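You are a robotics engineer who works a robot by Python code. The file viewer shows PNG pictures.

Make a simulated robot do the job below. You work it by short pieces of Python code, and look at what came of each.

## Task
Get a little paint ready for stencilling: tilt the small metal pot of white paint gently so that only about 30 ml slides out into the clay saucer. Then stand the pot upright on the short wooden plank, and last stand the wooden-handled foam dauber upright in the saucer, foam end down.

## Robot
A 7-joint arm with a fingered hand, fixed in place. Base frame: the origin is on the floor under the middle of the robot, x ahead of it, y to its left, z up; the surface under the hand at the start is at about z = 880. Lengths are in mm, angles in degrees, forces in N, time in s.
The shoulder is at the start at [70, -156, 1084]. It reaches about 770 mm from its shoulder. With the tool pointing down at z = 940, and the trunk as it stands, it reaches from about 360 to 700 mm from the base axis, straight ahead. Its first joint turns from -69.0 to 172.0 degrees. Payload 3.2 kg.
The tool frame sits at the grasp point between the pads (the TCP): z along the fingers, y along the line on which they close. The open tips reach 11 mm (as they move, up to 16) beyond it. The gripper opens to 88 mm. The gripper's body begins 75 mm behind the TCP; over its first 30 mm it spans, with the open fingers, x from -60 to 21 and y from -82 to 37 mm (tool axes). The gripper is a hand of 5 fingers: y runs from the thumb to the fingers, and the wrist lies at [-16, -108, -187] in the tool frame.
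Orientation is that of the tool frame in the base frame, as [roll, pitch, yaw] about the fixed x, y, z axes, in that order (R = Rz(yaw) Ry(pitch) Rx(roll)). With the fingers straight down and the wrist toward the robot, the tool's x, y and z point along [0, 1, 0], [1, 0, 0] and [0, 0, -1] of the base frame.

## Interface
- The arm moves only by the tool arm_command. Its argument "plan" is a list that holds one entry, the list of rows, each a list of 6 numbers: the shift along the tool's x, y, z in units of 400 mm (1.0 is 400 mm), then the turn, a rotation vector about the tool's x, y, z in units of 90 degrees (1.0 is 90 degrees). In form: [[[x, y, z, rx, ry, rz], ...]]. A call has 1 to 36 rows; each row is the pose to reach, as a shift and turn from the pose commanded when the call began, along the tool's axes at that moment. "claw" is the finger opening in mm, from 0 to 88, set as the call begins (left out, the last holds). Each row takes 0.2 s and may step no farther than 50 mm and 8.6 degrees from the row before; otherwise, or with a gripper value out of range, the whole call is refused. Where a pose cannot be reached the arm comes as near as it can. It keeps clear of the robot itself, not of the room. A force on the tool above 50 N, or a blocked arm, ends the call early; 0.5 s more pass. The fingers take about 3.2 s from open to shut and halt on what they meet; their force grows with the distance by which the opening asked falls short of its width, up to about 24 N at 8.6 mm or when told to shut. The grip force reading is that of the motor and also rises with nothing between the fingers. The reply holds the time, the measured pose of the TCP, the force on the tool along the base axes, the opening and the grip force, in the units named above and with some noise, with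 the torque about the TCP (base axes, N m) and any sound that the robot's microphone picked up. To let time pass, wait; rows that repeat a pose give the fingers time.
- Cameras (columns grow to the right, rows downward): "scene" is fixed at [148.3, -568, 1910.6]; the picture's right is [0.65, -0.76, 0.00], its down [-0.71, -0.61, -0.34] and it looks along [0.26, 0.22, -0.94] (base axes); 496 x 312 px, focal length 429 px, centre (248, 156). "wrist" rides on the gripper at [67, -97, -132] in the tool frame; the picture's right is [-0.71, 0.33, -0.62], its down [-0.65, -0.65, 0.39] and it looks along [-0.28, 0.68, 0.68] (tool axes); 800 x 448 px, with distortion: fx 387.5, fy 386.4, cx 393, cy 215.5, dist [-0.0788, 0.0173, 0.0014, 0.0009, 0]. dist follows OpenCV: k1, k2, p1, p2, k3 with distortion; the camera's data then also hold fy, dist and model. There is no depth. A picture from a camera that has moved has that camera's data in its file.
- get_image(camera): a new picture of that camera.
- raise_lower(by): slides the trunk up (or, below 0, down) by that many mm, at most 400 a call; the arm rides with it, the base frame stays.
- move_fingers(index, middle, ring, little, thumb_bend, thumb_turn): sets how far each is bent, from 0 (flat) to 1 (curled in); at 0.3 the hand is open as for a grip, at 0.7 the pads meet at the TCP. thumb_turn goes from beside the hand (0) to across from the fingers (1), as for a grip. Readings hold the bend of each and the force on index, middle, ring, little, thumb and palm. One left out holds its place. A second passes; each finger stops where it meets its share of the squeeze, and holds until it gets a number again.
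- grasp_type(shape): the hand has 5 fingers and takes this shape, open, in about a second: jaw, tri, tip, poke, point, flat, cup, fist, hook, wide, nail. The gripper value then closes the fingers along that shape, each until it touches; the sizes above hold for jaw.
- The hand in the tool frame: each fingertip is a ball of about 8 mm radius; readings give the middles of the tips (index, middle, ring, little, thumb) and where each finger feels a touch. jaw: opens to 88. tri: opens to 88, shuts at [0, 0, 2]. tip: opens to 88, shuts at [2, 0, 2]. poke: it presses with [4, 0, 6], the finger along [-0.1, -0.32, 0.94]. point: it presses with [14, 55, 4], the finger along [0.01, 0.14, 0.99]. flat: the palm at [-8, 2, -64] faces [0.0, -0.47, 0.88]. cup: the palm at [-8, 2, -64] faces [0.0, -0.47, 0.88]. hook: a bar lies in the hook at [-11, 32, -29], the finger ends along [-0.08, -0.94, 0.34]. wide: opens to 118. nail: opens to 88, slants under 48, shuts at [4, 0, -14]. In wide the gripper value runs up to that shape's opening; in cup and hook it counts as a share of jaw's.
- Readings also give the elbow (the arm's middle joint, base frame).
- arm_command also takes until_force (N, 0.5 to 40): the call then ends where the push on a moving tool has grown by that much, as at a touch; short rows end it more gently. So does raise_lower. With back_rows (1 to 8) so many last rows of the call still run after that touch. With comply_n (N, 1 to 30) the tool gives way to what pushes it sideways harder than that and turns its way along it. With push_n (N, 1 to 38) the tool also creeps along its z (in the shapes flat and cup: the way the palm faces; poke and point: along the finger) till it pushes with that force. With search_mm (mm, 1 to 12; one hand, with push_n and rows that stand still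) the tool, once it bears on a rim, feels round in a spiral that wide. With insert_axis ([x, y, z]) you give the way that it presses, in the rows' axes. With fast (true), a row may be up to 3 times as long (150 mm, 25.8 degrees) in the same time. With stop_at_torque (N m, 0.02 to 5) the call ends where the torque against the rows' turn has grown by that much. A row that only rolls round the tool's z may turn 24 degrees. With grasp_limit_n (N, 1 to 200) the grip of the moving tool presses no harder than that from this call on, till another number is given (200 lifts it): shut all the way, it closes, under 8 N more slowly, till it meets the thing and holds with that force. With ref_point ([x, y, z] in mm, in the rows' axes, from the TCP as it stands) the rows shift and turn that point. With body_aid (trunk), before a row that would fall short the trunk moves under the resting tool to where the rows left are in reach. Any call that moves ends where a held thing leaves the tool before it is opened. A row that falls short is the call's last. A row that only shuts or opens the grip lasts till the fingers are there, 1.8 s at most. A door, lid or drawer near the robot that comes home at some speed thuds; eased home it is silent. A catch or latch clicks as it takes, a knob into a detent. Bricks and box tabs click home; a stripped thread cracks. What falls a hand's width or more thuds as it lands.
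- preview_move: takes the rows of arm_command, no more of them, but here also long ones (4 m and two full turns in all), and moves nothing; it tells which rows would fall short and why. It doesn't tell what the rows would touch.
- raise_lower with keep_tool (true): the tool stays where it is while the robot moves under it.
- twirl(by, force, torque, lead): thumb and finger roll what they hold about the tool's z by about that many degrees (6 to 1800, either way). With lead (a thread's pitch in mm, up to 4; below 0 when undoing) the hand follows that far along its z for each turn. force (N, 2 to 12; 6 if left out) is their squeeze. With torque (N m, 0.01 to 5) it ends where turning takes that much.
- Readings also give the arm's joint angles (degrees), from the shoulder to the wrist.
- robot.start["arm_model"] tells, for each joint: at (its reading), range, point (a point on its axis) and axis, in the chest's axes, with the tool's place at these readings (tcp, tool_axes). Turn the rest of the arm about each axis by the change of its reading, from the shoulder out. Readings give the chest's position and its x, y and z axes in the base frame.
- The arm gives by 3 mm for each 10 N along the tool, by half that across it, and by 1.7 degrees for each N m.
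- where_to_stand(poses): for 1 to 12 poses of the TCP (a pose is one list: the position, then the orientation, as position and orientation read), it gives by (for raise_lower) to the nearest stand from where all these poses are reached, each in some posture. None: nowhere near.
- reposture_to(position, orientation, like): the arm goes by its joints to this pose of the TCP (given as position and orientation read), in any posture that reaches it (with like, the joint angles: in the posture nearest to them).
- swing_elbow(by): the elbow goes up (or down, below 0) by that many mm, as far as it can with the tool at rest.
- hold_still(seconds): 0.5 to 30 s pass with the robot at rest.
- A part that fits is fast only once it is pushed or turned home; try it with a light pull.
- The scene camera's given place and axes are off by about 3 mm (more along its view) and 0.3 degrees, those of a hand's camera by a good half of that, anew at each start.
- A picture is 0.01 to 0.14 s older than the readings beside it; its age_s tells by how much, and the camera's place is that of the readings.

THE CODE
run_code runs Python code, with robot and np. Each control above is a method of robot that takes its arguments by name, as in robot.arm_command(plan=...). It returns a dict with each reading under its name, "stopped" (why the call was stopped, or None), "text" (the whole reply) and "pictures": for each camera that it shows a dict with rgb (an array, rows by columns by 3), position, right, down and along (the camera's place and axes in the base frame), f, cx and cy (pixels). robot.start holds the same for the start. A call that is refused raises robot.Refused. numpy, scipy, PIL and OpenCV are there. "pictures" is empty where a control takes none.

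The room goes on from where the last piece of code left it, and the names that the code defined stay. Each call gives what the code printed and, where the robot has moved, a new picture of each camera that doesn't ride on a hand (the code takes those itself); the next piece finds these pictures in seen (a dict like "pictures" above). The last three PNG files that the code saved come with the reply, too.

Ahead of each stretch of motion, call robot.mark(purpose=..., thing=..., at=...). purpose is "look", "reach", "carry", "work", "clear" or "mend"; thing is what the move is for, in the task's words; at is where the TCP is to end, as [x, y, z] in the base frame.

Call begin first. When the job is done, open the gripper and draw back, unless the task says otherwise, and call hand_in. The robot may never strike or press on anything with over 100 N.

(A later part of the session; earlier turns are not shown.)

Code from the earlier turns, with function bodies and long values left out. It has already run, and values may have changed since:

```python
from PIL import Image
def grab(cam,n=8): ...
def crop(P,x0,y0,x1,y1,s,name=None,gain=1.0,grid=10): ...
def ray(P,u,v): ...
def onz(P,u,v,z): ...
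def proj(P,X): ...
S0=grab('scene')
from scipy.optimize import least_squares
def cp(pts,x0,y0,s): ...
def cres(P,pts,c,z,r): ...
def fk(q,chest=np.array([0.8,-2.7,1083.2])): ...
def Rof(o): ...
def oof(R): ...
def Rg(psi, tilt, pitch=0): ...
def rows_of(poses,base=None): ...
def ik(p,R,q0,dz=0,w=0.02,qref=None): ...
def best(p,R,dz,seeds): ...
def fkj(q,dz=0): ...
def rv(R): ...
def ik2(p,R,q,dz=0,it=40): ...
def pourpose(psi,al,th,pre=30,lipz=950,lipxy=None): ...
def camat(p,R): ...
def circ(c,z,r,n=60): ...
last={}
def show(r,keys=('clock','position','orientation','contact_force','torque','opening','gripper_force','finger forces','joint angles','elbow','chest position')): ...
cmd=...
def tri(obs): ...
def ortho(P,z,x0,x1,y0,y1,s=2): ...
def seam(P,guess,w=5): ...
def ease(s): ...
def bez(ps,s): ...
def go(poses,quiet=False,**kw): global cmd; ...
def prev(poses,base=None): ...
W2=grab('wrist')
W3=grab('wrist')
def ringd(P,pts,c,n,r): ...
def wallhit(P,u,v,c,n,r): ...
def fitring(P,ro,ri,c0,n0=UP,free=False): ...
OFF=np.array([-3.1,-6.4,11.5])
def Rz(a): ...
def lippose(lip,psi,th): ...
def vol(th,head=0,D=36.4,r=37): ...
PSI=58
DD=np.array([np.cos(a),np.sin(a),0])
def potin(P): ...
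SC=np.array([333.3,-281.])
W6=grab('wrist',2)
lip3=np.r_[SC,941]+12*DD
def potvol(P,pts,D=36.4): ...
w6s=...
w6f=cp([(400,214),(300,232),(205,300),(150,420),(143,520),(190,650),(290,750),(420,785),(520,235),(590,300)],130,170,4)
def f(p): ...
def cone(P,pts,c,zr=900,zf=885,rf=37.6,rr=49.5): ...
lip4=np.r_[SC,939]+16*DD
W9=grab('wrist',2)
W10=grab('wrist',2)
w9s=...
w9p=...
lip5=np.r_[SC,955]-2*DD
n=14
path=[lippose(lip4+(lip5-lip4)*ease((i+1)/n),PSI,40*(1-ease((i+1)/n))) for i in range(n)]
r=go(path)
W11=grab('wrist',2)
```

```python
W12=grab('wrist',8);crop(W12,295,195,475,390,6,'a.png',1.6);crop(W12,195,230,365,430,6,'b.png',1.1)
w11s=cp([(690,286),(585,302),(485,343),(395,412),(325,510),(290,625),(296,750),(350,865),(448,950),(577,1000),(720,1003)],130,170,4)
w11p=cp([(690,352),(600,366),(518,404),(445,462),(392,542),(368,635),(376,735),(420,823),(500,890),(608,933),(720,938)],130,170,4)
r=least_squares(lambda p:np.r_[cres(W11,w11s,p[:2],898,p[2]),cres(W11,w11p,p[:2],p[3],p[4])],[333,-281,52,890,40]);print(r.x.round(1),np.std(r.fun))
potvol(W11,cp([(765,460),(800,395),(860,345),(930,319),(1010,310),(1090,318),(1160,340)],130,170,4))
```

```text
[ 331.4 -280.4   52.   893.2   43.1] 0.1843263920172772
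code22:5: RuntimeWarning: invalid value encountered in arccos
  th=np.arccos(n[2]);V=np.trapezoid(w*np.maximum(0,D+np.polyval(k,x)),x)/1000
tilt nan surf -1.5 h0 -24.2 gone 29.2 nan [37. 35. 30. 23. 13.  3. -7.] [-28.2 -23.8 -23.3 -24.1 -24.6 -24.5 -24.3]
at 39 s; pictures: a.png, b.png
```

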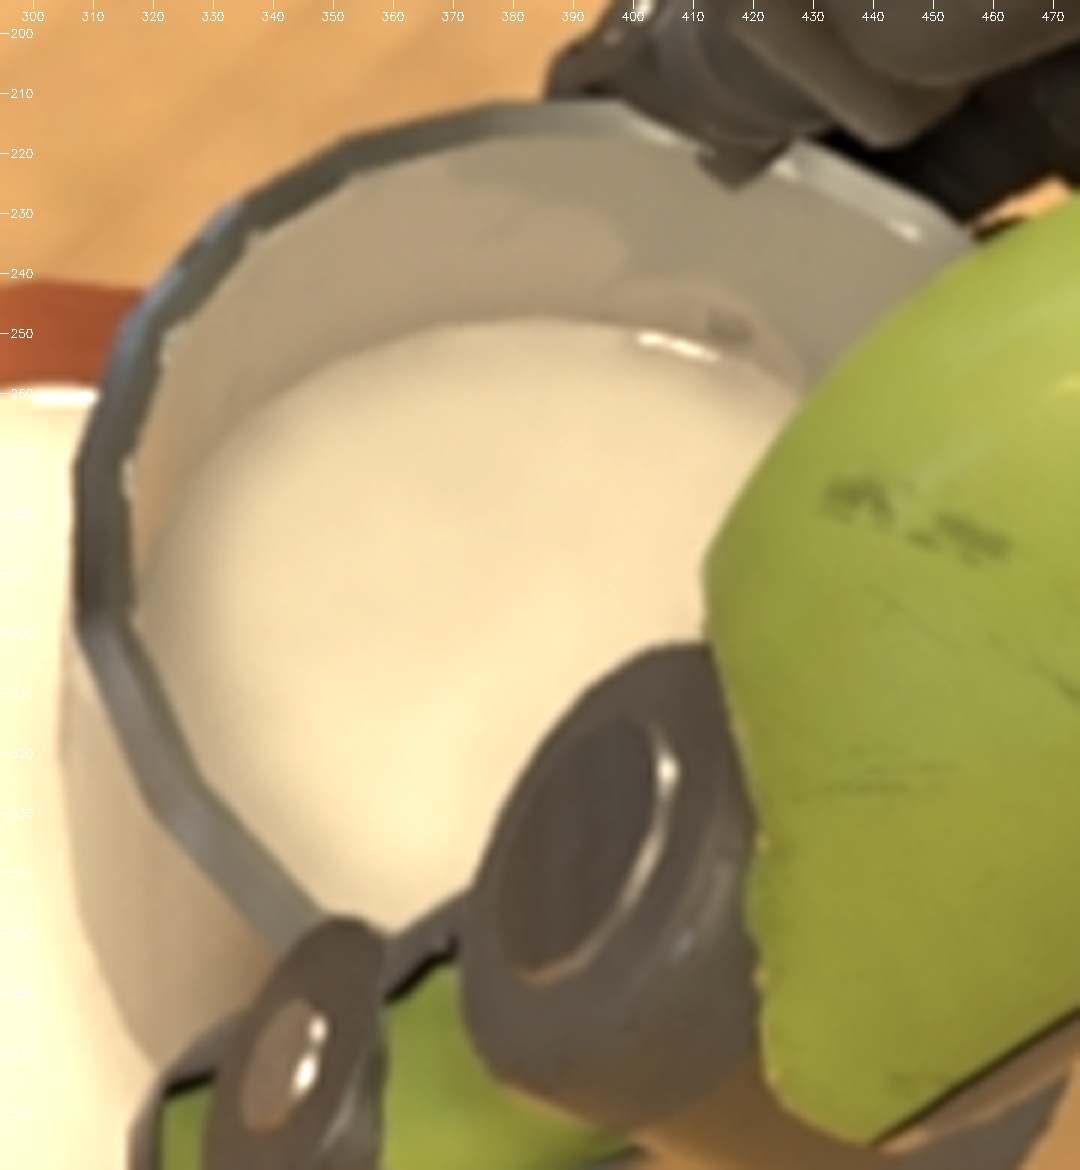

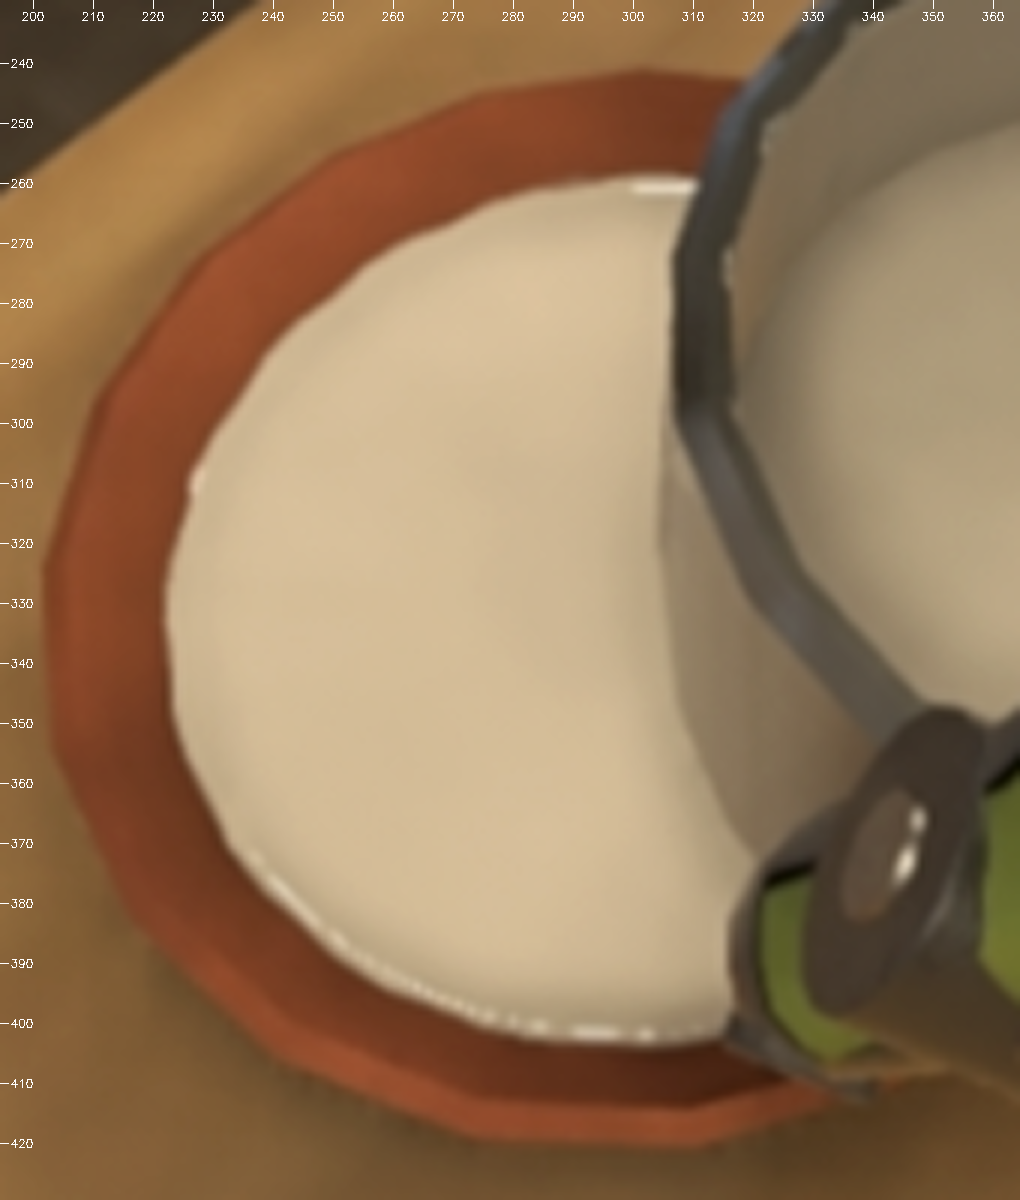

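```python
PSP=-75;PC=np.array([594,-611.])
T=np.r_[PC,0]-Rz(PSP)@OFF;T[2]=945
p0=cmd[0].copy();n=27;path=[]
for i in range(n):
    e=ease((i+1)/n);path.append((bez([p0,p0+[50,-40,30],T+[-50,70,30],T],e),Rg(PSI+(PSP-PSI)*e,30)))
t=robot.preview_move(plan=[rows_of(path+[(T-[0,0,24],path[-1][1])])])['text'];print(t)
if t.startswith('every'):
    robot.mark(purpose='carry',thing='metal pot to the short wooden plank',at=[float(T[0]),float(T[1]),927.])
    r=go(path)
    W13=grab('wrist');Image.fromarray(W13['rgb']).resize((1600,896),Image.BICUBIC).save('w.png')
```

```text
every row is in reach
fingertips at the last pose, as now bent (base frame): [[620.0, -650.0, 925.0], [605.0, -652.0, 913.0], [587.0, -654.0, 907.0], [565.0, -658.0, 912.0], [589.0, -565.0, 919.0]]
clock: 45.5
position: [601.1, -611.2, 945.0]
orientation: [179.9, -29.9, 15.0]
contact_force: [-0.5, -0.5, -2.7]
torque: [-0.01, 0.0, 0.01]
opening: 72.8
gripper_force: 15.0
shape: wide
bend: [0.39, 0.41, 0.44, 0.45, 0.33, 0.99]
finger forces: [11.5, 3.7, 2.2, 0.0, 17.7, 0.0]
fingertips: [[9.4, 40.8, 0.6], [-9.1, 39.5, 2.7], [-27.8, 37.7, 0.1], [-45.9, 34.6, -16.1], [-2.2, -48.7, 2.7]]
touch: [[8.9, 33.2, -10.3], [-9.8, 32.9, 2.7], [-25.3, 32.1, 1.7], -, [-1.7, -43.4, 1.6]]
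joint angles: [102.9, 56.4, 58.8, 26.7, -78.8, -41.9, 57.8]
elbow: [227.4, -349.4, 1104.5]
joints allow a turn about the tool's z of: [0.0, -20.0]
trunk travel left (down, up): [-709.0, 131.0]
chest position: [2.0, -2.7, 1083.3]
chest axes: [[1.0, 0.0, -0.0011], [0.0, 1.0, 0.0025], [0.0011, -0.0025, 1.0]]
stopped None err [0.1 1.1 0. ] [-0.1  0.1 -0. ]
at 46 s; pictures: scene, w.png
```

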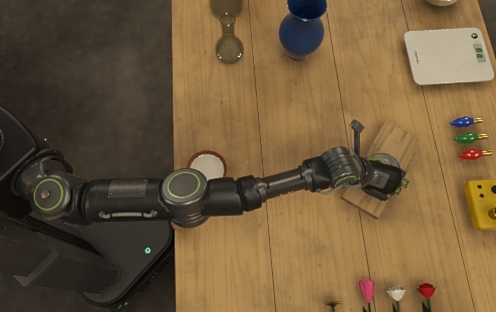

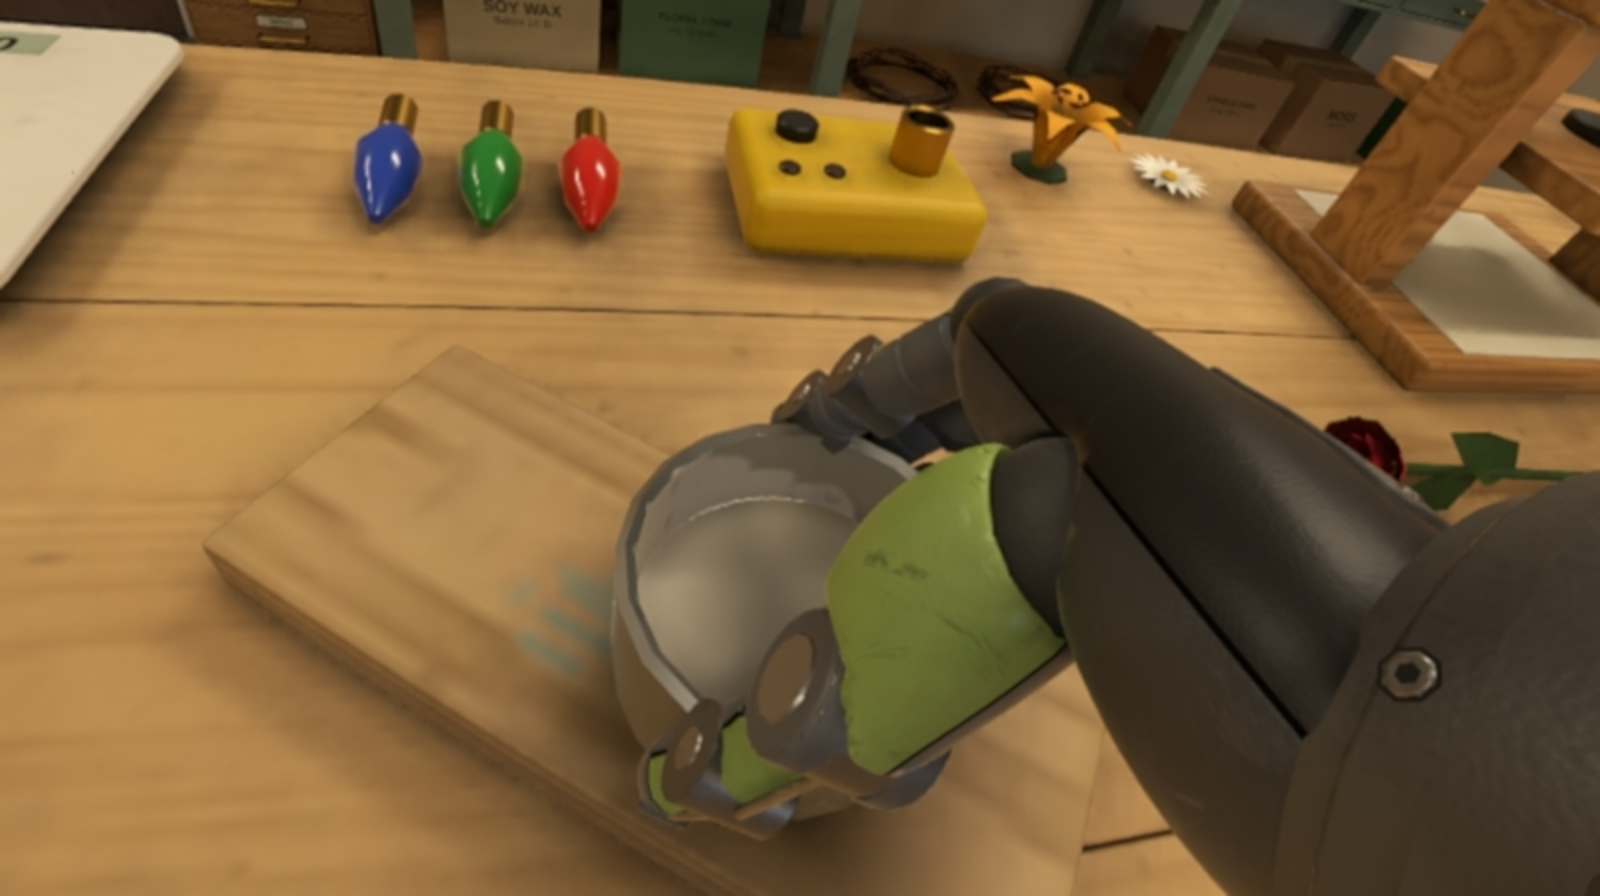

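```python
A_,B_,C_,D_,E_=cp([(203,545),(457,345),(665,452),(1103,740),(1070,890)],0,0,2)
print(tri([(W13,*A_),(W2,652,156)]))
for z in(898,901):print([onz(W13,*u,z).round(1) for u in(A_,B_,C_,D_,E_)])
print(potin(W13))
a_,b_,c_=[onz(W13,*u,900)[:2] for u in(A_,B_,C_)];e_=(b_-c_)/np.linalg.norm(b_-c_);nrm=np.array([-e_[1],e_[0]]);print(e_,(potin(W13)[0][:2]-(a_+b_)/2)@nrm,(a_-b_)@nrm)
```

```text
(array([ 734.56360388, -542.89154249,  898.56420769]), [array([ 0.1, -0. ]), array([ 0., -0.])])
[array([ 735.1, -542.9,  898. ]), array([ 750.8, -641.9,  898. ]), array([ 666. , -655.3,  898. ]), array([ 508.8, -659.1,  898. ]), array([ 503., -616.,  898.])]
[array([ 732.5, -542.6,  901. ]), array([ 748. , -640.1,  901. ]), array([ 664.6, -653.3,  901. ]), array([ 509.7, -657. ,  901. ]), array([ 504. , -614.5,  901. ])]
(array([ 594.70118801, -611.70355128,  957.42025961]), array([0.00483167, 0.00056266, 1.00009447]))
[0.98769217 0.15641029] 3.137534987823926 99.19835746391807
at 46 s; pictures: none, as the robot has not moved
```

```python
R_=cmd[1].copy();p0=cmd[0].copy()
zs=[941,936.5,932.5,929.5,927.5,926,924.8,923.6,922.4,921.2]
path=[(np.array([p0[0]+.4*min(1,(i+1)/3),p0[1]-2.5*min(1,(i+1)/3),z]),R_) for i,z in enumerate(zs)]
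robot.mark(purpose='carry',thing='metal pot to the short wooden plank',at=[601.,-615.,925.])
r=go(path,until_force=3)
W14=grab('wrist',3);Image.fromarray(W14['rgb']).save('w.png')
```

```text
clock: 47.5
position: [600.6, -614.7, 930.4]
orientation: [179.8, -29.8, 15.1]
contact_force: [-0.6, 0.2, -0.6]
torque: [-0.08, 0.02, -0.03]
opening: 72.8
gripper_force: 14.8
shape: wide
bend: [0.39, 0.42, 0.44, 0.45, 0.34, 0.98]
finger forces: [12.4, 3.7, 1.7, 0.0, 17.8, 0.0]
fingertips: [[10.2, 41.2, 1.4], [-9.1, 39.5, 2.7], [-27.8, 37.7, 0.1], [-45.9, 34.6, -16.1], [0.0, -48.8, 2.0]]
touch: [[8.6, 33.1, -9.4], [-8.5, 32.7, 3.4], [-24.9, 31.7, 1.9], -, [0.4, -42.6, 1.6]]
joint angles: [99.1, 55.0, 59.7, 23.4, -75.8, -40.2, 55.6]
elbow: [232.7, -343.6, 1094.9]
joints allow a turn about the tool's z of: [0.0, -20.0]
trunk travel left (down, up): [-709.0, 131.0]
chest position: [1.8, -2.5, 1083.2]
chest axes: [[1.0, 0.0, -0.0008], [0.0, 1.0, 0.0023], [0.0008, -0.0023, 1.0]]
stopped in row 8: the force on the tool changed by as much as was asked; the commanded pose now lies on the row's line, as far along as the tool got
stopped stopped in row 8: the force on the tool changed by as much as was asked; the commanded pose now lies on the row's line, as far along as the tool got err [-0.8  0.1  9.2] [-0.2  0.1  0. ]
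at 48 s; pictures: scene, w.png
```

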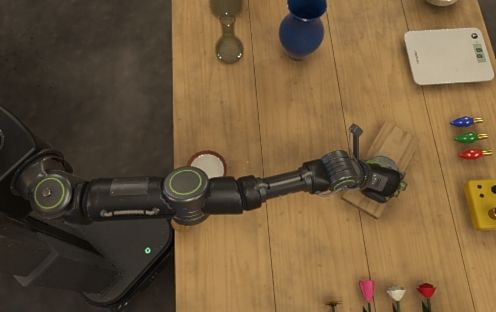

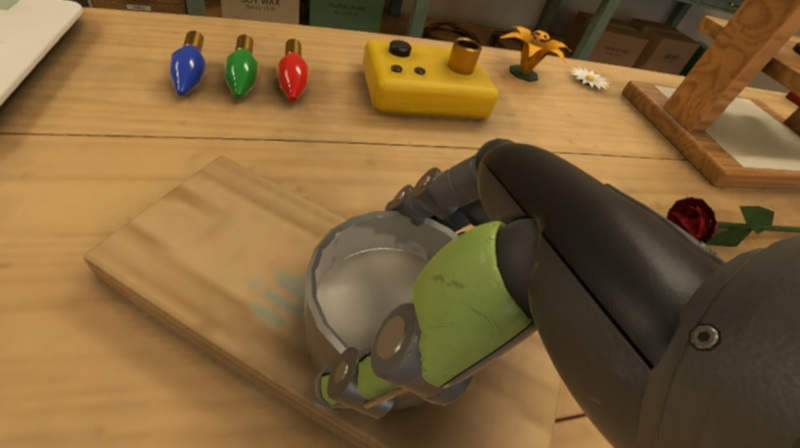

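```python
crop(W14,295,195,475,430,5,'a.png',1.6);crop(W3,295,195,475,430,5,'b.png',1.6)
```

```text
at 48 s; pictures: a.png, b.png
```

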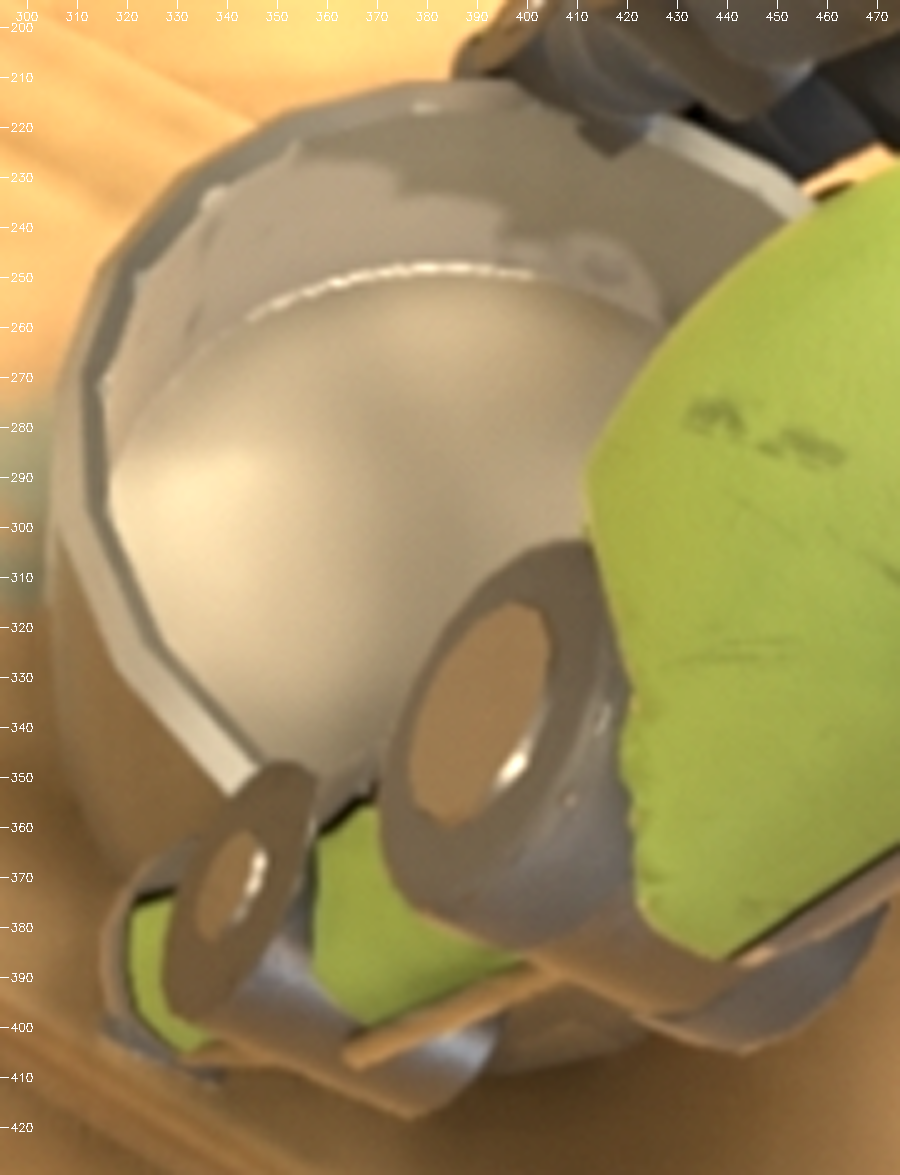

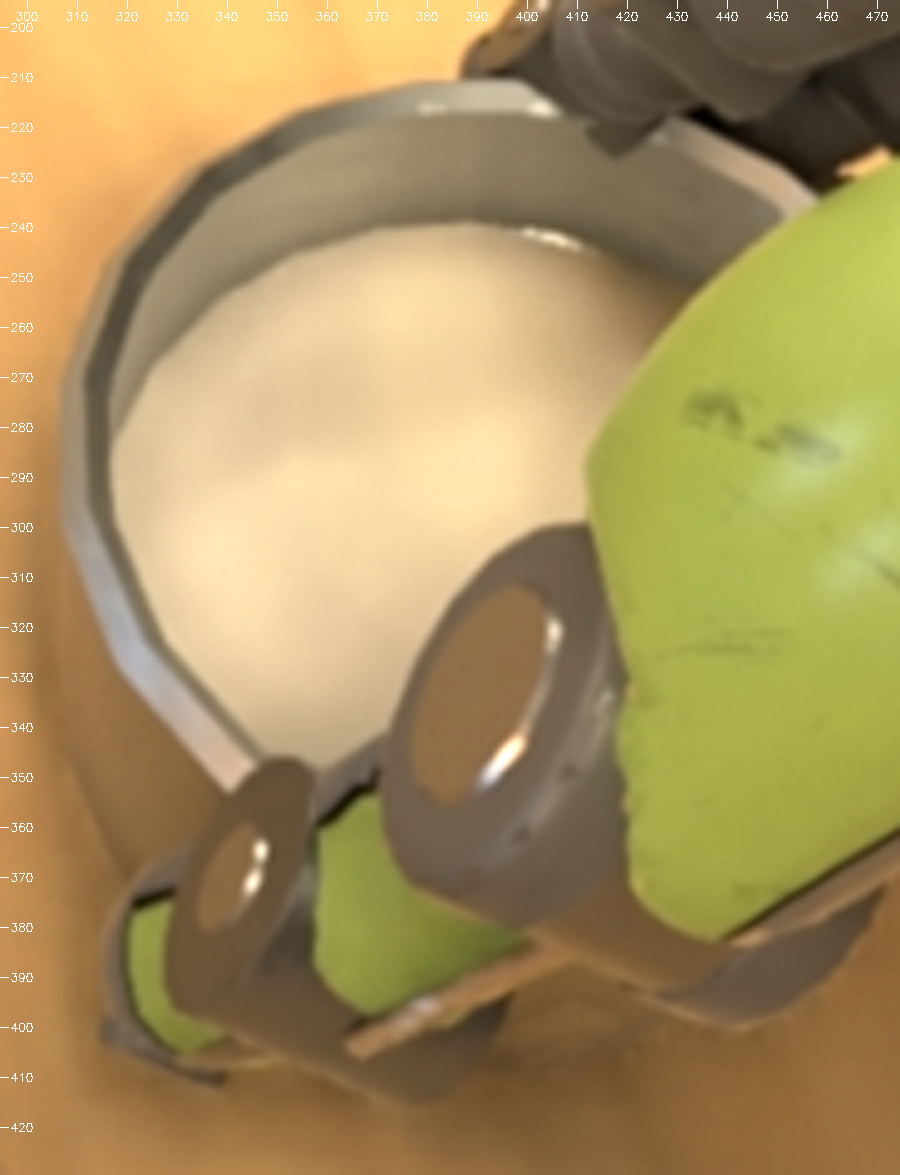

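```python
robot.mark(purpose='clear',thing='metal pot on the plank',at=list(map(float,cmd[0]+[-30,0,80])))
r=go([(cmd[0]-[0,0,0.8],cmd[1])],claw=104)
W15=grab('wrist',3);Image.fromarray(W15['rgb']).save('w.png')
DBc=np.array([194,-324.])
def trap(s,a=.25):
    s=np.clip(s,0,1);v=1/(1-a)
    return v*s*s/(2*a) if s<a else (1-v*(1-s)**2/(2*a) if s>1-a else v*(s-a/2))
def todauber(psd):
    p0=cmd[0].copy();E=np.r_[DBc,1025]-25*Rg(psd,0)[:,0];p1=p0+[-25,-5,60]
    n=36;path=[]
    for i in range(n):
        s=(i+1)/n;e=trap((s-.14)/.86)
        p=p0+(p1-p0)*ease(min(1,s/.25))+bez([p1,p1+[-70,110,70],E+[170,10,40],E],e)-p1
        path.append((p,Rg(PSP+(psd-PSP)*e,30*(1-ease(e)))))
    return path
for psd in(90,100,110):
    path=todauber(psd);R_=path[-1][1]
    prev(path[1::2]+[(np.r_[DBc,955],R_),(np.r_[DBc,1000],R_),(np.r_[SC,1000],Rg(75,0)),(np.r_[SC,958],Rg(75,0)),(np.r_[SC,1050],Rg(75,0))])
```

```text
clock: 49.1
position: [600.7, -614.8, 928.4]
orientation: [179.9, -29.9, 15.0]
contact_force: [-0.4, 0.3, -0.1]
torque: [-0.03, 0.02, -0.02]
opening: 103.8
gripper_force: 0.1
shape: wide
bend: [0.25, 0.26, 0.25, 0.17, 0.0, 0.97]
finger forces: [0.0, 0.1, 0.1, 0.0, 0.0, 0.0]
fingertips: [[9.2, 58.7, -5.8], [-9.3, 59.1, -2.5], [-27.8, 59.2, -5.8], [-47.0, 53.8, -24.5], [-0.5, -61.2, -1.4]]
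joint angles: [98.8, 54.9, 59.8, 23.1, -75.4, -40.1, 55.4]
elbow: [234.4, -343.0, 1093.8]
joints allow a turn about the tool's z of: [0.0, -20.0]
trunk travel left (down, up): [-709.0, 131.0]
chest position: [1.8, -2.4, 1083.3]
chest axes: [[1.0, 0.0, -0.0008], [0.0, 1.0, 0.0022], [0.0008, -0.0022, 1.0]]
stopped None err [ 0.1 -0.1 -1.2] [ 0.1 -0.1 -0.1]
every row is in reach
fingertips at the last pose, as now bent (base frame): [[340.0, -223.0, 1055.0], [358.0, -227.0, 1051.0], [376.0, -232.0, 1055.0], [393.0, -242.0, 1074.0], [318.0, -340.0, 1050.0]]
every row is in reach
fingertips at the last pose, as now bent (base frame): [[340.0, -223.0, 1055.0], [358.0, -227.0, 1051.0], [376.0, -232.0, 1055.0], [393.0, -242.0, 1074.0], [318.0, -340.0, 1050.0]]
would fall short: row 17, 19, 20, 21 (row 17: joint 4 at its end (1 is at the shoulder); short by 12.0 mm and 242.0 degrees; another posture of the arm reaches the last pose; with body_aid the robot looks for a place from which the rows are in reach)
fingertips at the last pose, as now bent (base frame): [[340.0, -223.0, 1055.0], [358.0, -227.0, 1051.0], [376.0, -232.0, 1055.0], [393.0, -242.0, 1074.0], [318.0, -340.0, 1050.0]]
at 49 s; pictures: scene, w.png
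```

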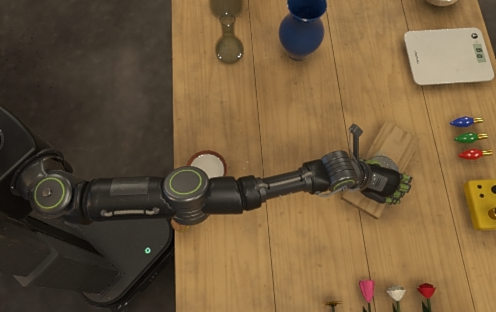

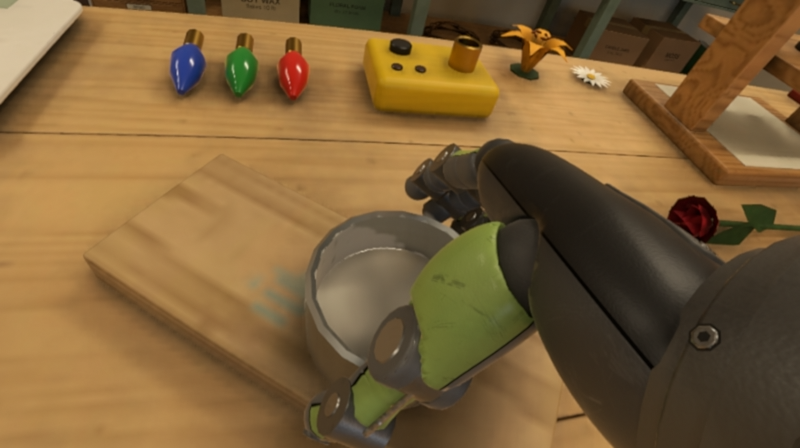

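```python
PSD=92
path=todauber(PSD);tips=np.array(last['fingertips']);q=np.array(last['joint angles']);ok=True
for i,(p,R) in enumerate(path):
    X=p+tips@R.T;dr=np.linalg.norm(X[:,:2]-[594.5,-615],axis=1)-41;dz=X[:,2]-943
    cl=(np.hypot(np.maximum(dr,0),np.maximum(dz,0))-8).min();ok&=cl>3
    q,e,m,pts=ik2(p,R,q,0,10)
    if i<12 or i%3==2:print(i,p.round(),round(cl),q.round(),round(e),pts[3].round())
t=robot.preview_move(plan=[rows_of(path)])['text'];print(t)
if ok and t.startswith('every'):
    robot.mark(purpose='reach',thing='wooden-handled foam dauber',at=[194.,-324.,957.])
    r=go(path)
    W16=grab('wrist');Image.fromarray(W16['rgb']).resize((1600,896),Image.BICUBIC).save('w.png')
```

```text
0 [ 600. -615.  932.] 11 [ 99.  55.  60.  23. -75. -40.  55.] 0 [ 232. -347. 1095.]
1 [ 597. -615.  937.] 11 [101.  57.  59.  26. -77. -41.  56.] 0 [ 227. -351. 1100.]
2 [ 594. -616.  945.] 12 [104.  58.  58.  28. -79. -41.  58.] 0 [ 221. -356. 1105.]
3 [ 590. -617.  955.] 14 [106.  60.  57.  31. -80. -42.  59.] 0 [ 214. -360. 1111.]
4 [ 586. -618.  965.] 20 [109.  61.  56.  33. -82. -44.  59.] 0 [ 208. -363. 1115.]
5 [ 582. -618.  975.] 28 [112.  63.  56.  35. -84. -45.  59.] 0 [ 201. -367. 1120.]
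6 [ 576. -616.  984.] 35 [115.  65.  56.  38. -85. -46.  58.] 0 [ 192. -372. 1123.]
7 [ 571. -611.  993.] 41 [118.  67.  56.  42. -86. -47.  56.] 0 [ 182. -377. 1125.]
8 [ 566. -605.  998.] 44 [120.  70.  57.  45. -86. -48.  53.] 0 [ 172. -382. 1125.]
9 [ 561. -596. 1003.] 46 [122.  72.  59.  48. -86. -50.  48.] 0 [ 162. -386. 1124.]
10 [ 553. -585. 1008.] 49 [124.  75.  60.  51. -85. -52.  42.] 0 [ 151. -391. 1121.]
11 [ 545. -571. 1014.] 55 [125.  78.  62.  54. -84. -55.  35.] 0 [ 141. -395. 1118.]
14 [ 511. -521. 1032.] 77 [128.  84.  69.  62. -79. -67.  15.] 0 [ 117. -402. 1108.]
17 [ 472. -468. 1043.] 123 [129.  89.  75.  71. -75. -78.  -1.] 0 [  99. -405. 1098.]
20 [ 427. -419. 1049.] 181 [128.  94.  81.  81. -71. -88. -15.] 0 [  82. -407. 1087.]
23 [ 378. -376. 1049.] 251 [125. 100.  87.  92. -65. -96. -29.] 0 [  60. -407. 1075.]
26 [ 324. -344. 1045.] 325 [ 119.  106.   94.  103.  -57. -102.  -44.] 0 [  34. -404. 1066.]
29 [ 268. -326. 1036.] 374 [ 108.  113.  103.  110.  -48. -107.  -61.] 0 [   0. -397. 1069.]
32 [ 232. -323. 1028.] 392 [  92.  120.  113.  114.  -40. -109.  -77.] 0 [ -30. -386. 1092.]
35 [ 219. -323. 1025.] 398 [  79.  125.  120.  115.  -36. -107.  -86.] 0 [ -46. -376. 1120.]
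every row is in reach
fingertips at the last pose, as now bent (base frame): [[209.0, -266.0, 1029.0], [227.0, -264.0, 1025.0], [246.0, -264.0, 1029.0], [265.0, -268.0, 1048.0], [222.0, -385.0, 1025.0]]
clock: 57.4
position: [220.3, -324.4, 1023.2]
orientation: [179.7, -0.1, -178.0]
contact_force: [0.3, 1.2, -0.1]
torque: [0.0, 0.0, 0.0]
opening: 104.4
gripper_force: 0.1
shape: wide
bend: [0.25, 0.26, 0.25, 0.17, 0.0, 0.97]
finger forces: [0.1, 0.1, 0.0, 0.0, 0.0, 0.0]
fingertips: [[9.2, 58.7, -5.8], [-9.3, 59.1, -2.5], [-27.7, 59.9, -5.7], [-47.0, 53.8, -24.5], [-0.5, -61.2, -1.4]]
joint angles: [103.8, 118.6, 105.1, 114.9, -42.8, -114.7, -76.3]
elbow: [-23.3, -386.7, 1068.1]
joints allow a turn about the tool's z of: [90.0, -40.0]
trunk travel left (down, up): [-709.0, 131.0]
chest position: [0.3, -1.9, 1084.1]
chest axes: [[1.0, 0.0, 0.0003], [0.0, 1.0, 0.002], [-0.0003, -0.002, 1.0]]
stopped None err [ 1.3 -1.3 -1.8] [ 0.3  0.1 -0. ]
at 57 s; pictures: scene, w.png
```

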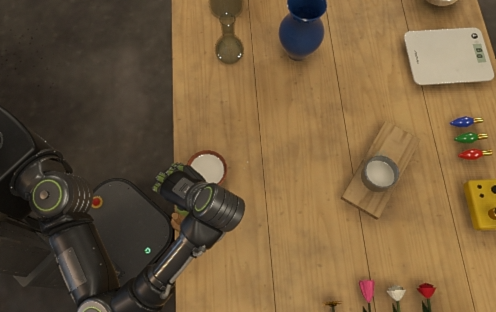

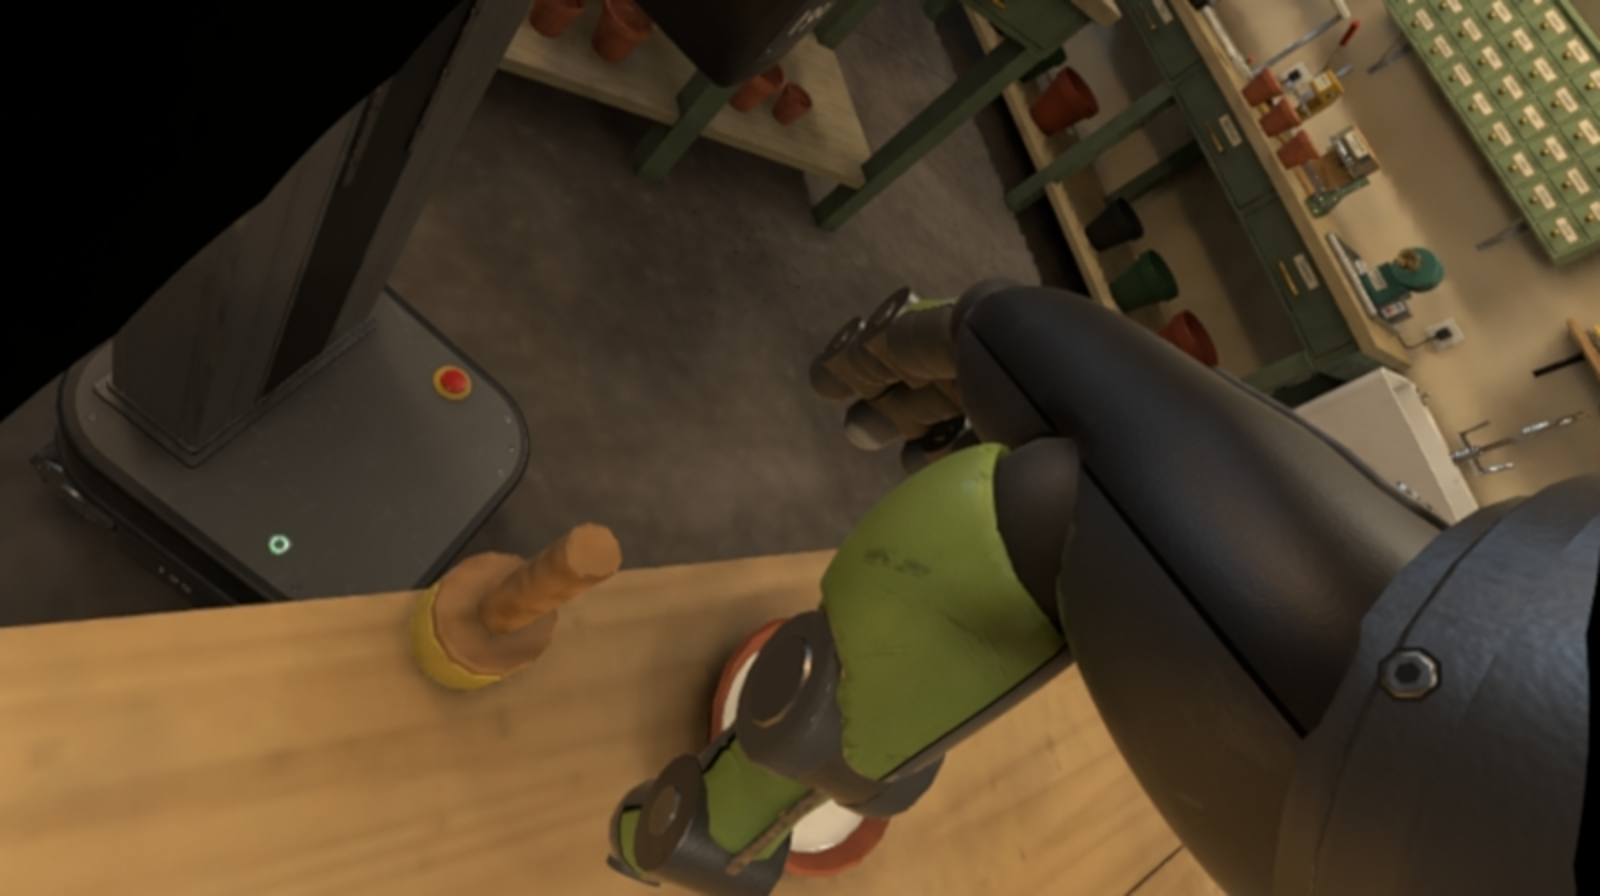

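```python
crop(W16,195,250,320,355,9,'a.png',1.6)
```

```text
at 57 s; pictures: a.png
```

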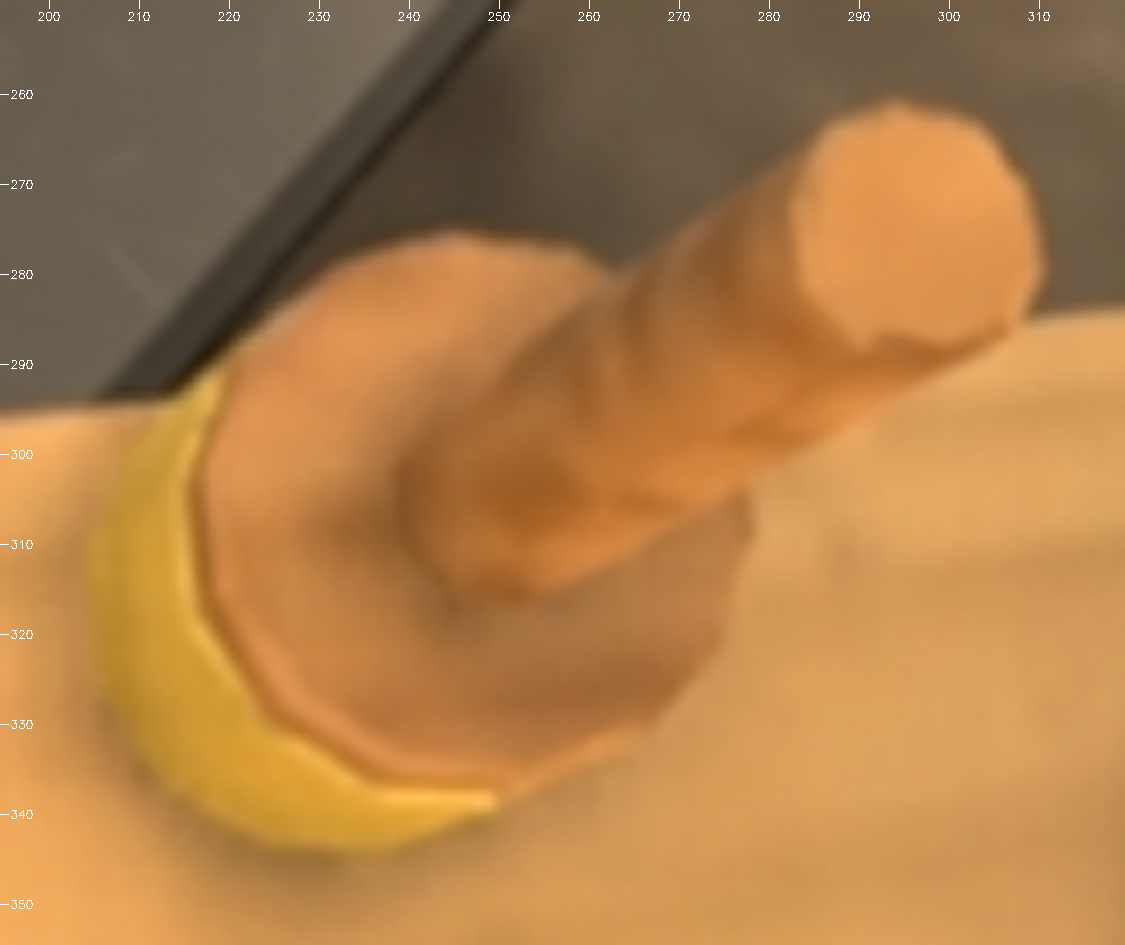

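```python
dt=cp([(897,100),(980,120),(1028,185),(1045,268),(1015,325),(945,345),(860,335),(808,280),(792,195),(828,127)],195,250,9)
db=cp([(130,455),(92,540),(92,640),(125,740),(190,810),(270,848),(370,852),(440,832)],195,250,9)
dd=cp([(455,230),(335,262),(238,350),(205,480),(220,600),(280,700),(385,765),(510,778),(650,725),(720,645),(755,525),(580,250)],195,250,9)
for zb in(879,882,885):
    r=least_squares(lambda p:np.r_[cres(W16,dt,p[:2],p[2],p[3]),cres(W16,db,p[:2],zb,p[4]),cres(W16,dd,p[:2],p[5],p[6])],[194,-324,975,7,20,905,20]);print(zb,r.x.round(1),np.std(r.fun))
tc=np.mean(dt,0);print([onz(W16,*tc,z).round(1) for z in(960,970,980)])
print(tri([(W16,*tc),(S0,174.4,215.5)]))
```

```text
879 [ 192.8 -323.   978.     7.8   19.8  909.5   20. ] 0.25811259770181094
882 [ 192.4 -324.1  979.9    7.7   19.6  912.2   19.8] 0.25530600910774376
885 [ 192.  -325.2  981.8    7.6   19.4  914.9   19.6] 0.2524994205136762
[array([ 196.5, -312.9,  960. ]), array([ 194.5, -318.6,  970. ]), array([ 192.4, -324.3,  980. ])]
(array([ 196.51129999, -309.00551343,  954.33453529]), [array([-0.9, -2.1]), array([ 0.5, -0.2])])
at 57 s; pictures: none, as the robot has not moved
```

```python
DG=np.array([192.2,-324.,958.]);RD=Rg(PSD,0);p0=cmd[0].copy();n=9
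path=[(bez([p0,[200,-324,1010],DG+[0,0,30],DG],ease((i+1)/n)),RD) for i in range(n)]
t=robot.preview_move(plan=[rows_of(path)])['text'];print(t)
if t.startswith('every'):
    robot.mark(purpose='reach',thing='wooden-handled foam dauber',at=list(map(float,DG)))
    r=robot.grasp_type(shape='tri');print(r['fingertips'],r['opening'],r['position'])
    r=go(path,claw=44)
    W17=grab('wrist');crop(W17,200,170,520,440,4,'a.png',1.5,20)
```

```text
every row is in reach
fingertips at the last pose, as now bent (base frame): [[182.0, -267.0, 962.0], [200.0, -265.0, 958.0], [219.0, -263.0, 962.0], [238.0, -269.0, 981.0], [195.0, -385.0, 958.0]]
[[8.6, 50.1, -1.8], [-9.1, 51.6, 3.2], [-29.3, -5.6, -41.7], [-43.2, -7.5, -48.8], [0.7, -53.7, 2.0]] 88.0 [220.1, -324.4, 1023.4]
clock: 60.4
position: [192.2, -323.4, 954.9]
orientation: [179.7, -0.1, -177.9]
contact_force: [0.0, -0.7, -0.1]
torque: [0.0, 0.01, -0.04]
opening: 43.2
gripper_force: 0.0
shape: tri
bend: [0.5, 0.5, 0.95, 0.96, 0.51, 1.0]
finger forces: [0.0, 0.0, 0.1, 0.0, 0.0, 0.0]
fingertips: [[8.7, 29.1, 3.0], [-9.6, 30.6, 2.5], [-27.9, -4.3, -47.7], [-41.3, -7.0, -53.1], [-0.2, -30.3, 2.9]]
joint angles: [90.4, 132.2, 101.5, 123.3, -45.9, -104.3, -92.2]
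elbow: [-76.2, -357.2, 1087.7]
joints allow a turn about the tool's z of: [30.0, -100.0]
trunk travel left (down, up): [-709.0, 131.0]
chest position: [0.0, -2.1, 1082.6]
chest axes: [[1.0, 0.0, 0.0006], [0.0, 1.0, 0.0019], [-0.0006, -0.0019, 1.0]]
stopped None err [ 0.   0.6 -3.1] [0.3 0.1 0.1]
at 60 s; pictures: scene, a.png
```

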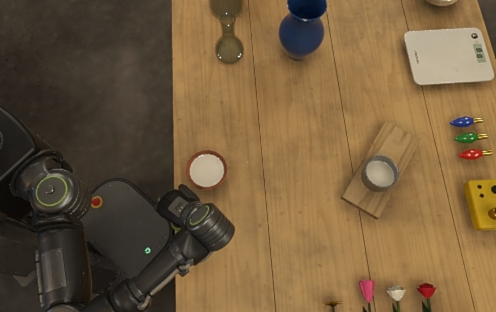

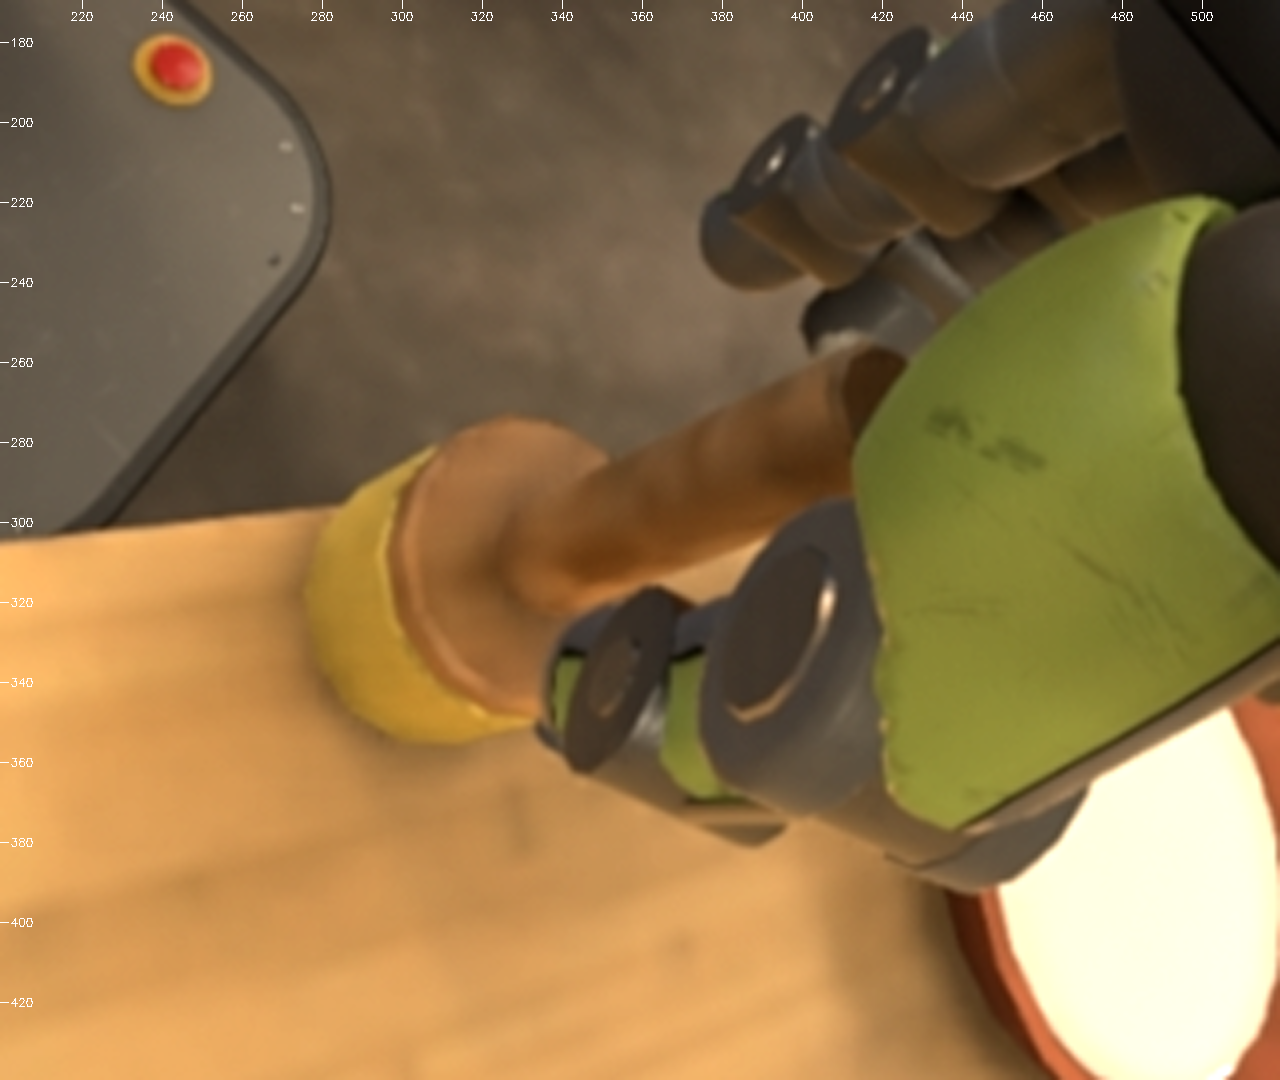

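```python
db2=cp([(345,498),(315,545),(304,600),(318,665),(360,720),(420,744),(480,738)],200,170,4)
dd2=cp([(510,417),(450,433),(415,490),(404,560),(420,635),(470,693),(530,712),(575,428)],200,170,4)
dt2=cp([(872,346),(845,368),(842,405),(855,440),(903,353)],200,170,4)
r=least_squares(lambda p:np.r_[cres(W17,dt2,p[:2],p[2],7.7),cres(W17,db2,p[:2],882,p[3]),cres(W17,dd2,p[:2],p[4],p[5])],[194,-324,975,20,905,20]);print(r.x.round(1),np.std(r.fun))
r2=least_squares(lambda p:np.r_[cres(W17,dt2,p[:2],p[2],p[7]),cres(W17,db2,p[:2],p[6],p[3]),cres(W17,dd2,p[:2],p[4],p[5]),cres(W16,dt,p[:2],p[2],p[7]),cres(W16,db,p[:2],p[6],p[3]),cres(W16,dd,p[:2],p[4],p[5])],[194,-324,975,20,905,20,882,7.7]);print(r2.x.round(1),np.std(r2.fun))
off=r.x[:2]-np.array(last['position'][:2]);print(off)
if np.linalg.norm(off)<2.5:
    r=go([(DG,RD)],claw=0,grasp_limit_n=8)
    W18=grab('wrist');crop(W18,200,170,520,440,4,'a.png',1.5,20)
```

```text
[ 193.6 -325.4  980.4   20.1  911.3   20.1] 0.43497770353753235
[ 192.9 -324.2  979.6   19.8  910.4   19.9  880.7    7.3] 0.7238347234356317
[ 1.35424916 -1.97906651]
clock: 62.9
position: [192.4, -323.9, 954.7]
orientation: [179.8, -0.1, -178.0]
contact_force: [0.3, 0.7, 0.3]
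mean force: [-0.08, 0.02, 0.1]
torque: [0.0, -0.03, 0.01]
opening: 7.8
gripper_force: 8.0
shape: tri
bend: [0.65, 0.65, 0.98, 0.99, 0.69, 1.0]
finger forces: [3.1, 5.8, 0.0, 0.0, 8.5, 0.0]
fingertips: [[9.5, 14.5, 2.4], [-10.2, 12.3, 3.9], [-27.6, -3.8, -51.4], [-40.5, -6.8, -55.6], [-0.9, -10.3, 3.0]]
touch: [[6.2, 10.8, 1.9], [-5.3, 8.4, 3.8], -, -, [-0.1, -4.1, 3.4]]
joint angles: [90.4, 132.1, 101.4, 123.2, -46.0, -104.3, -92.2]
elbow: [-76.2, -357.2, 1087.7]
joints allow a turn about the tool's z of: [30.0, -100.0]
trunk travel left (down, up): [-709.0, 131.0]
chest position: [-0.1, -2.1, 1082.6]
chest axes: [[1.0, 0.0, 0.0006], [0.0, 1.0, 0.0019], [-0.0006, -0.0019, 1.0]]
stopped None err [ 0.2  0.1 -3.3] [ 0.2  0.1 -0. ]
at 63 s; pictures: scene, a.png
```

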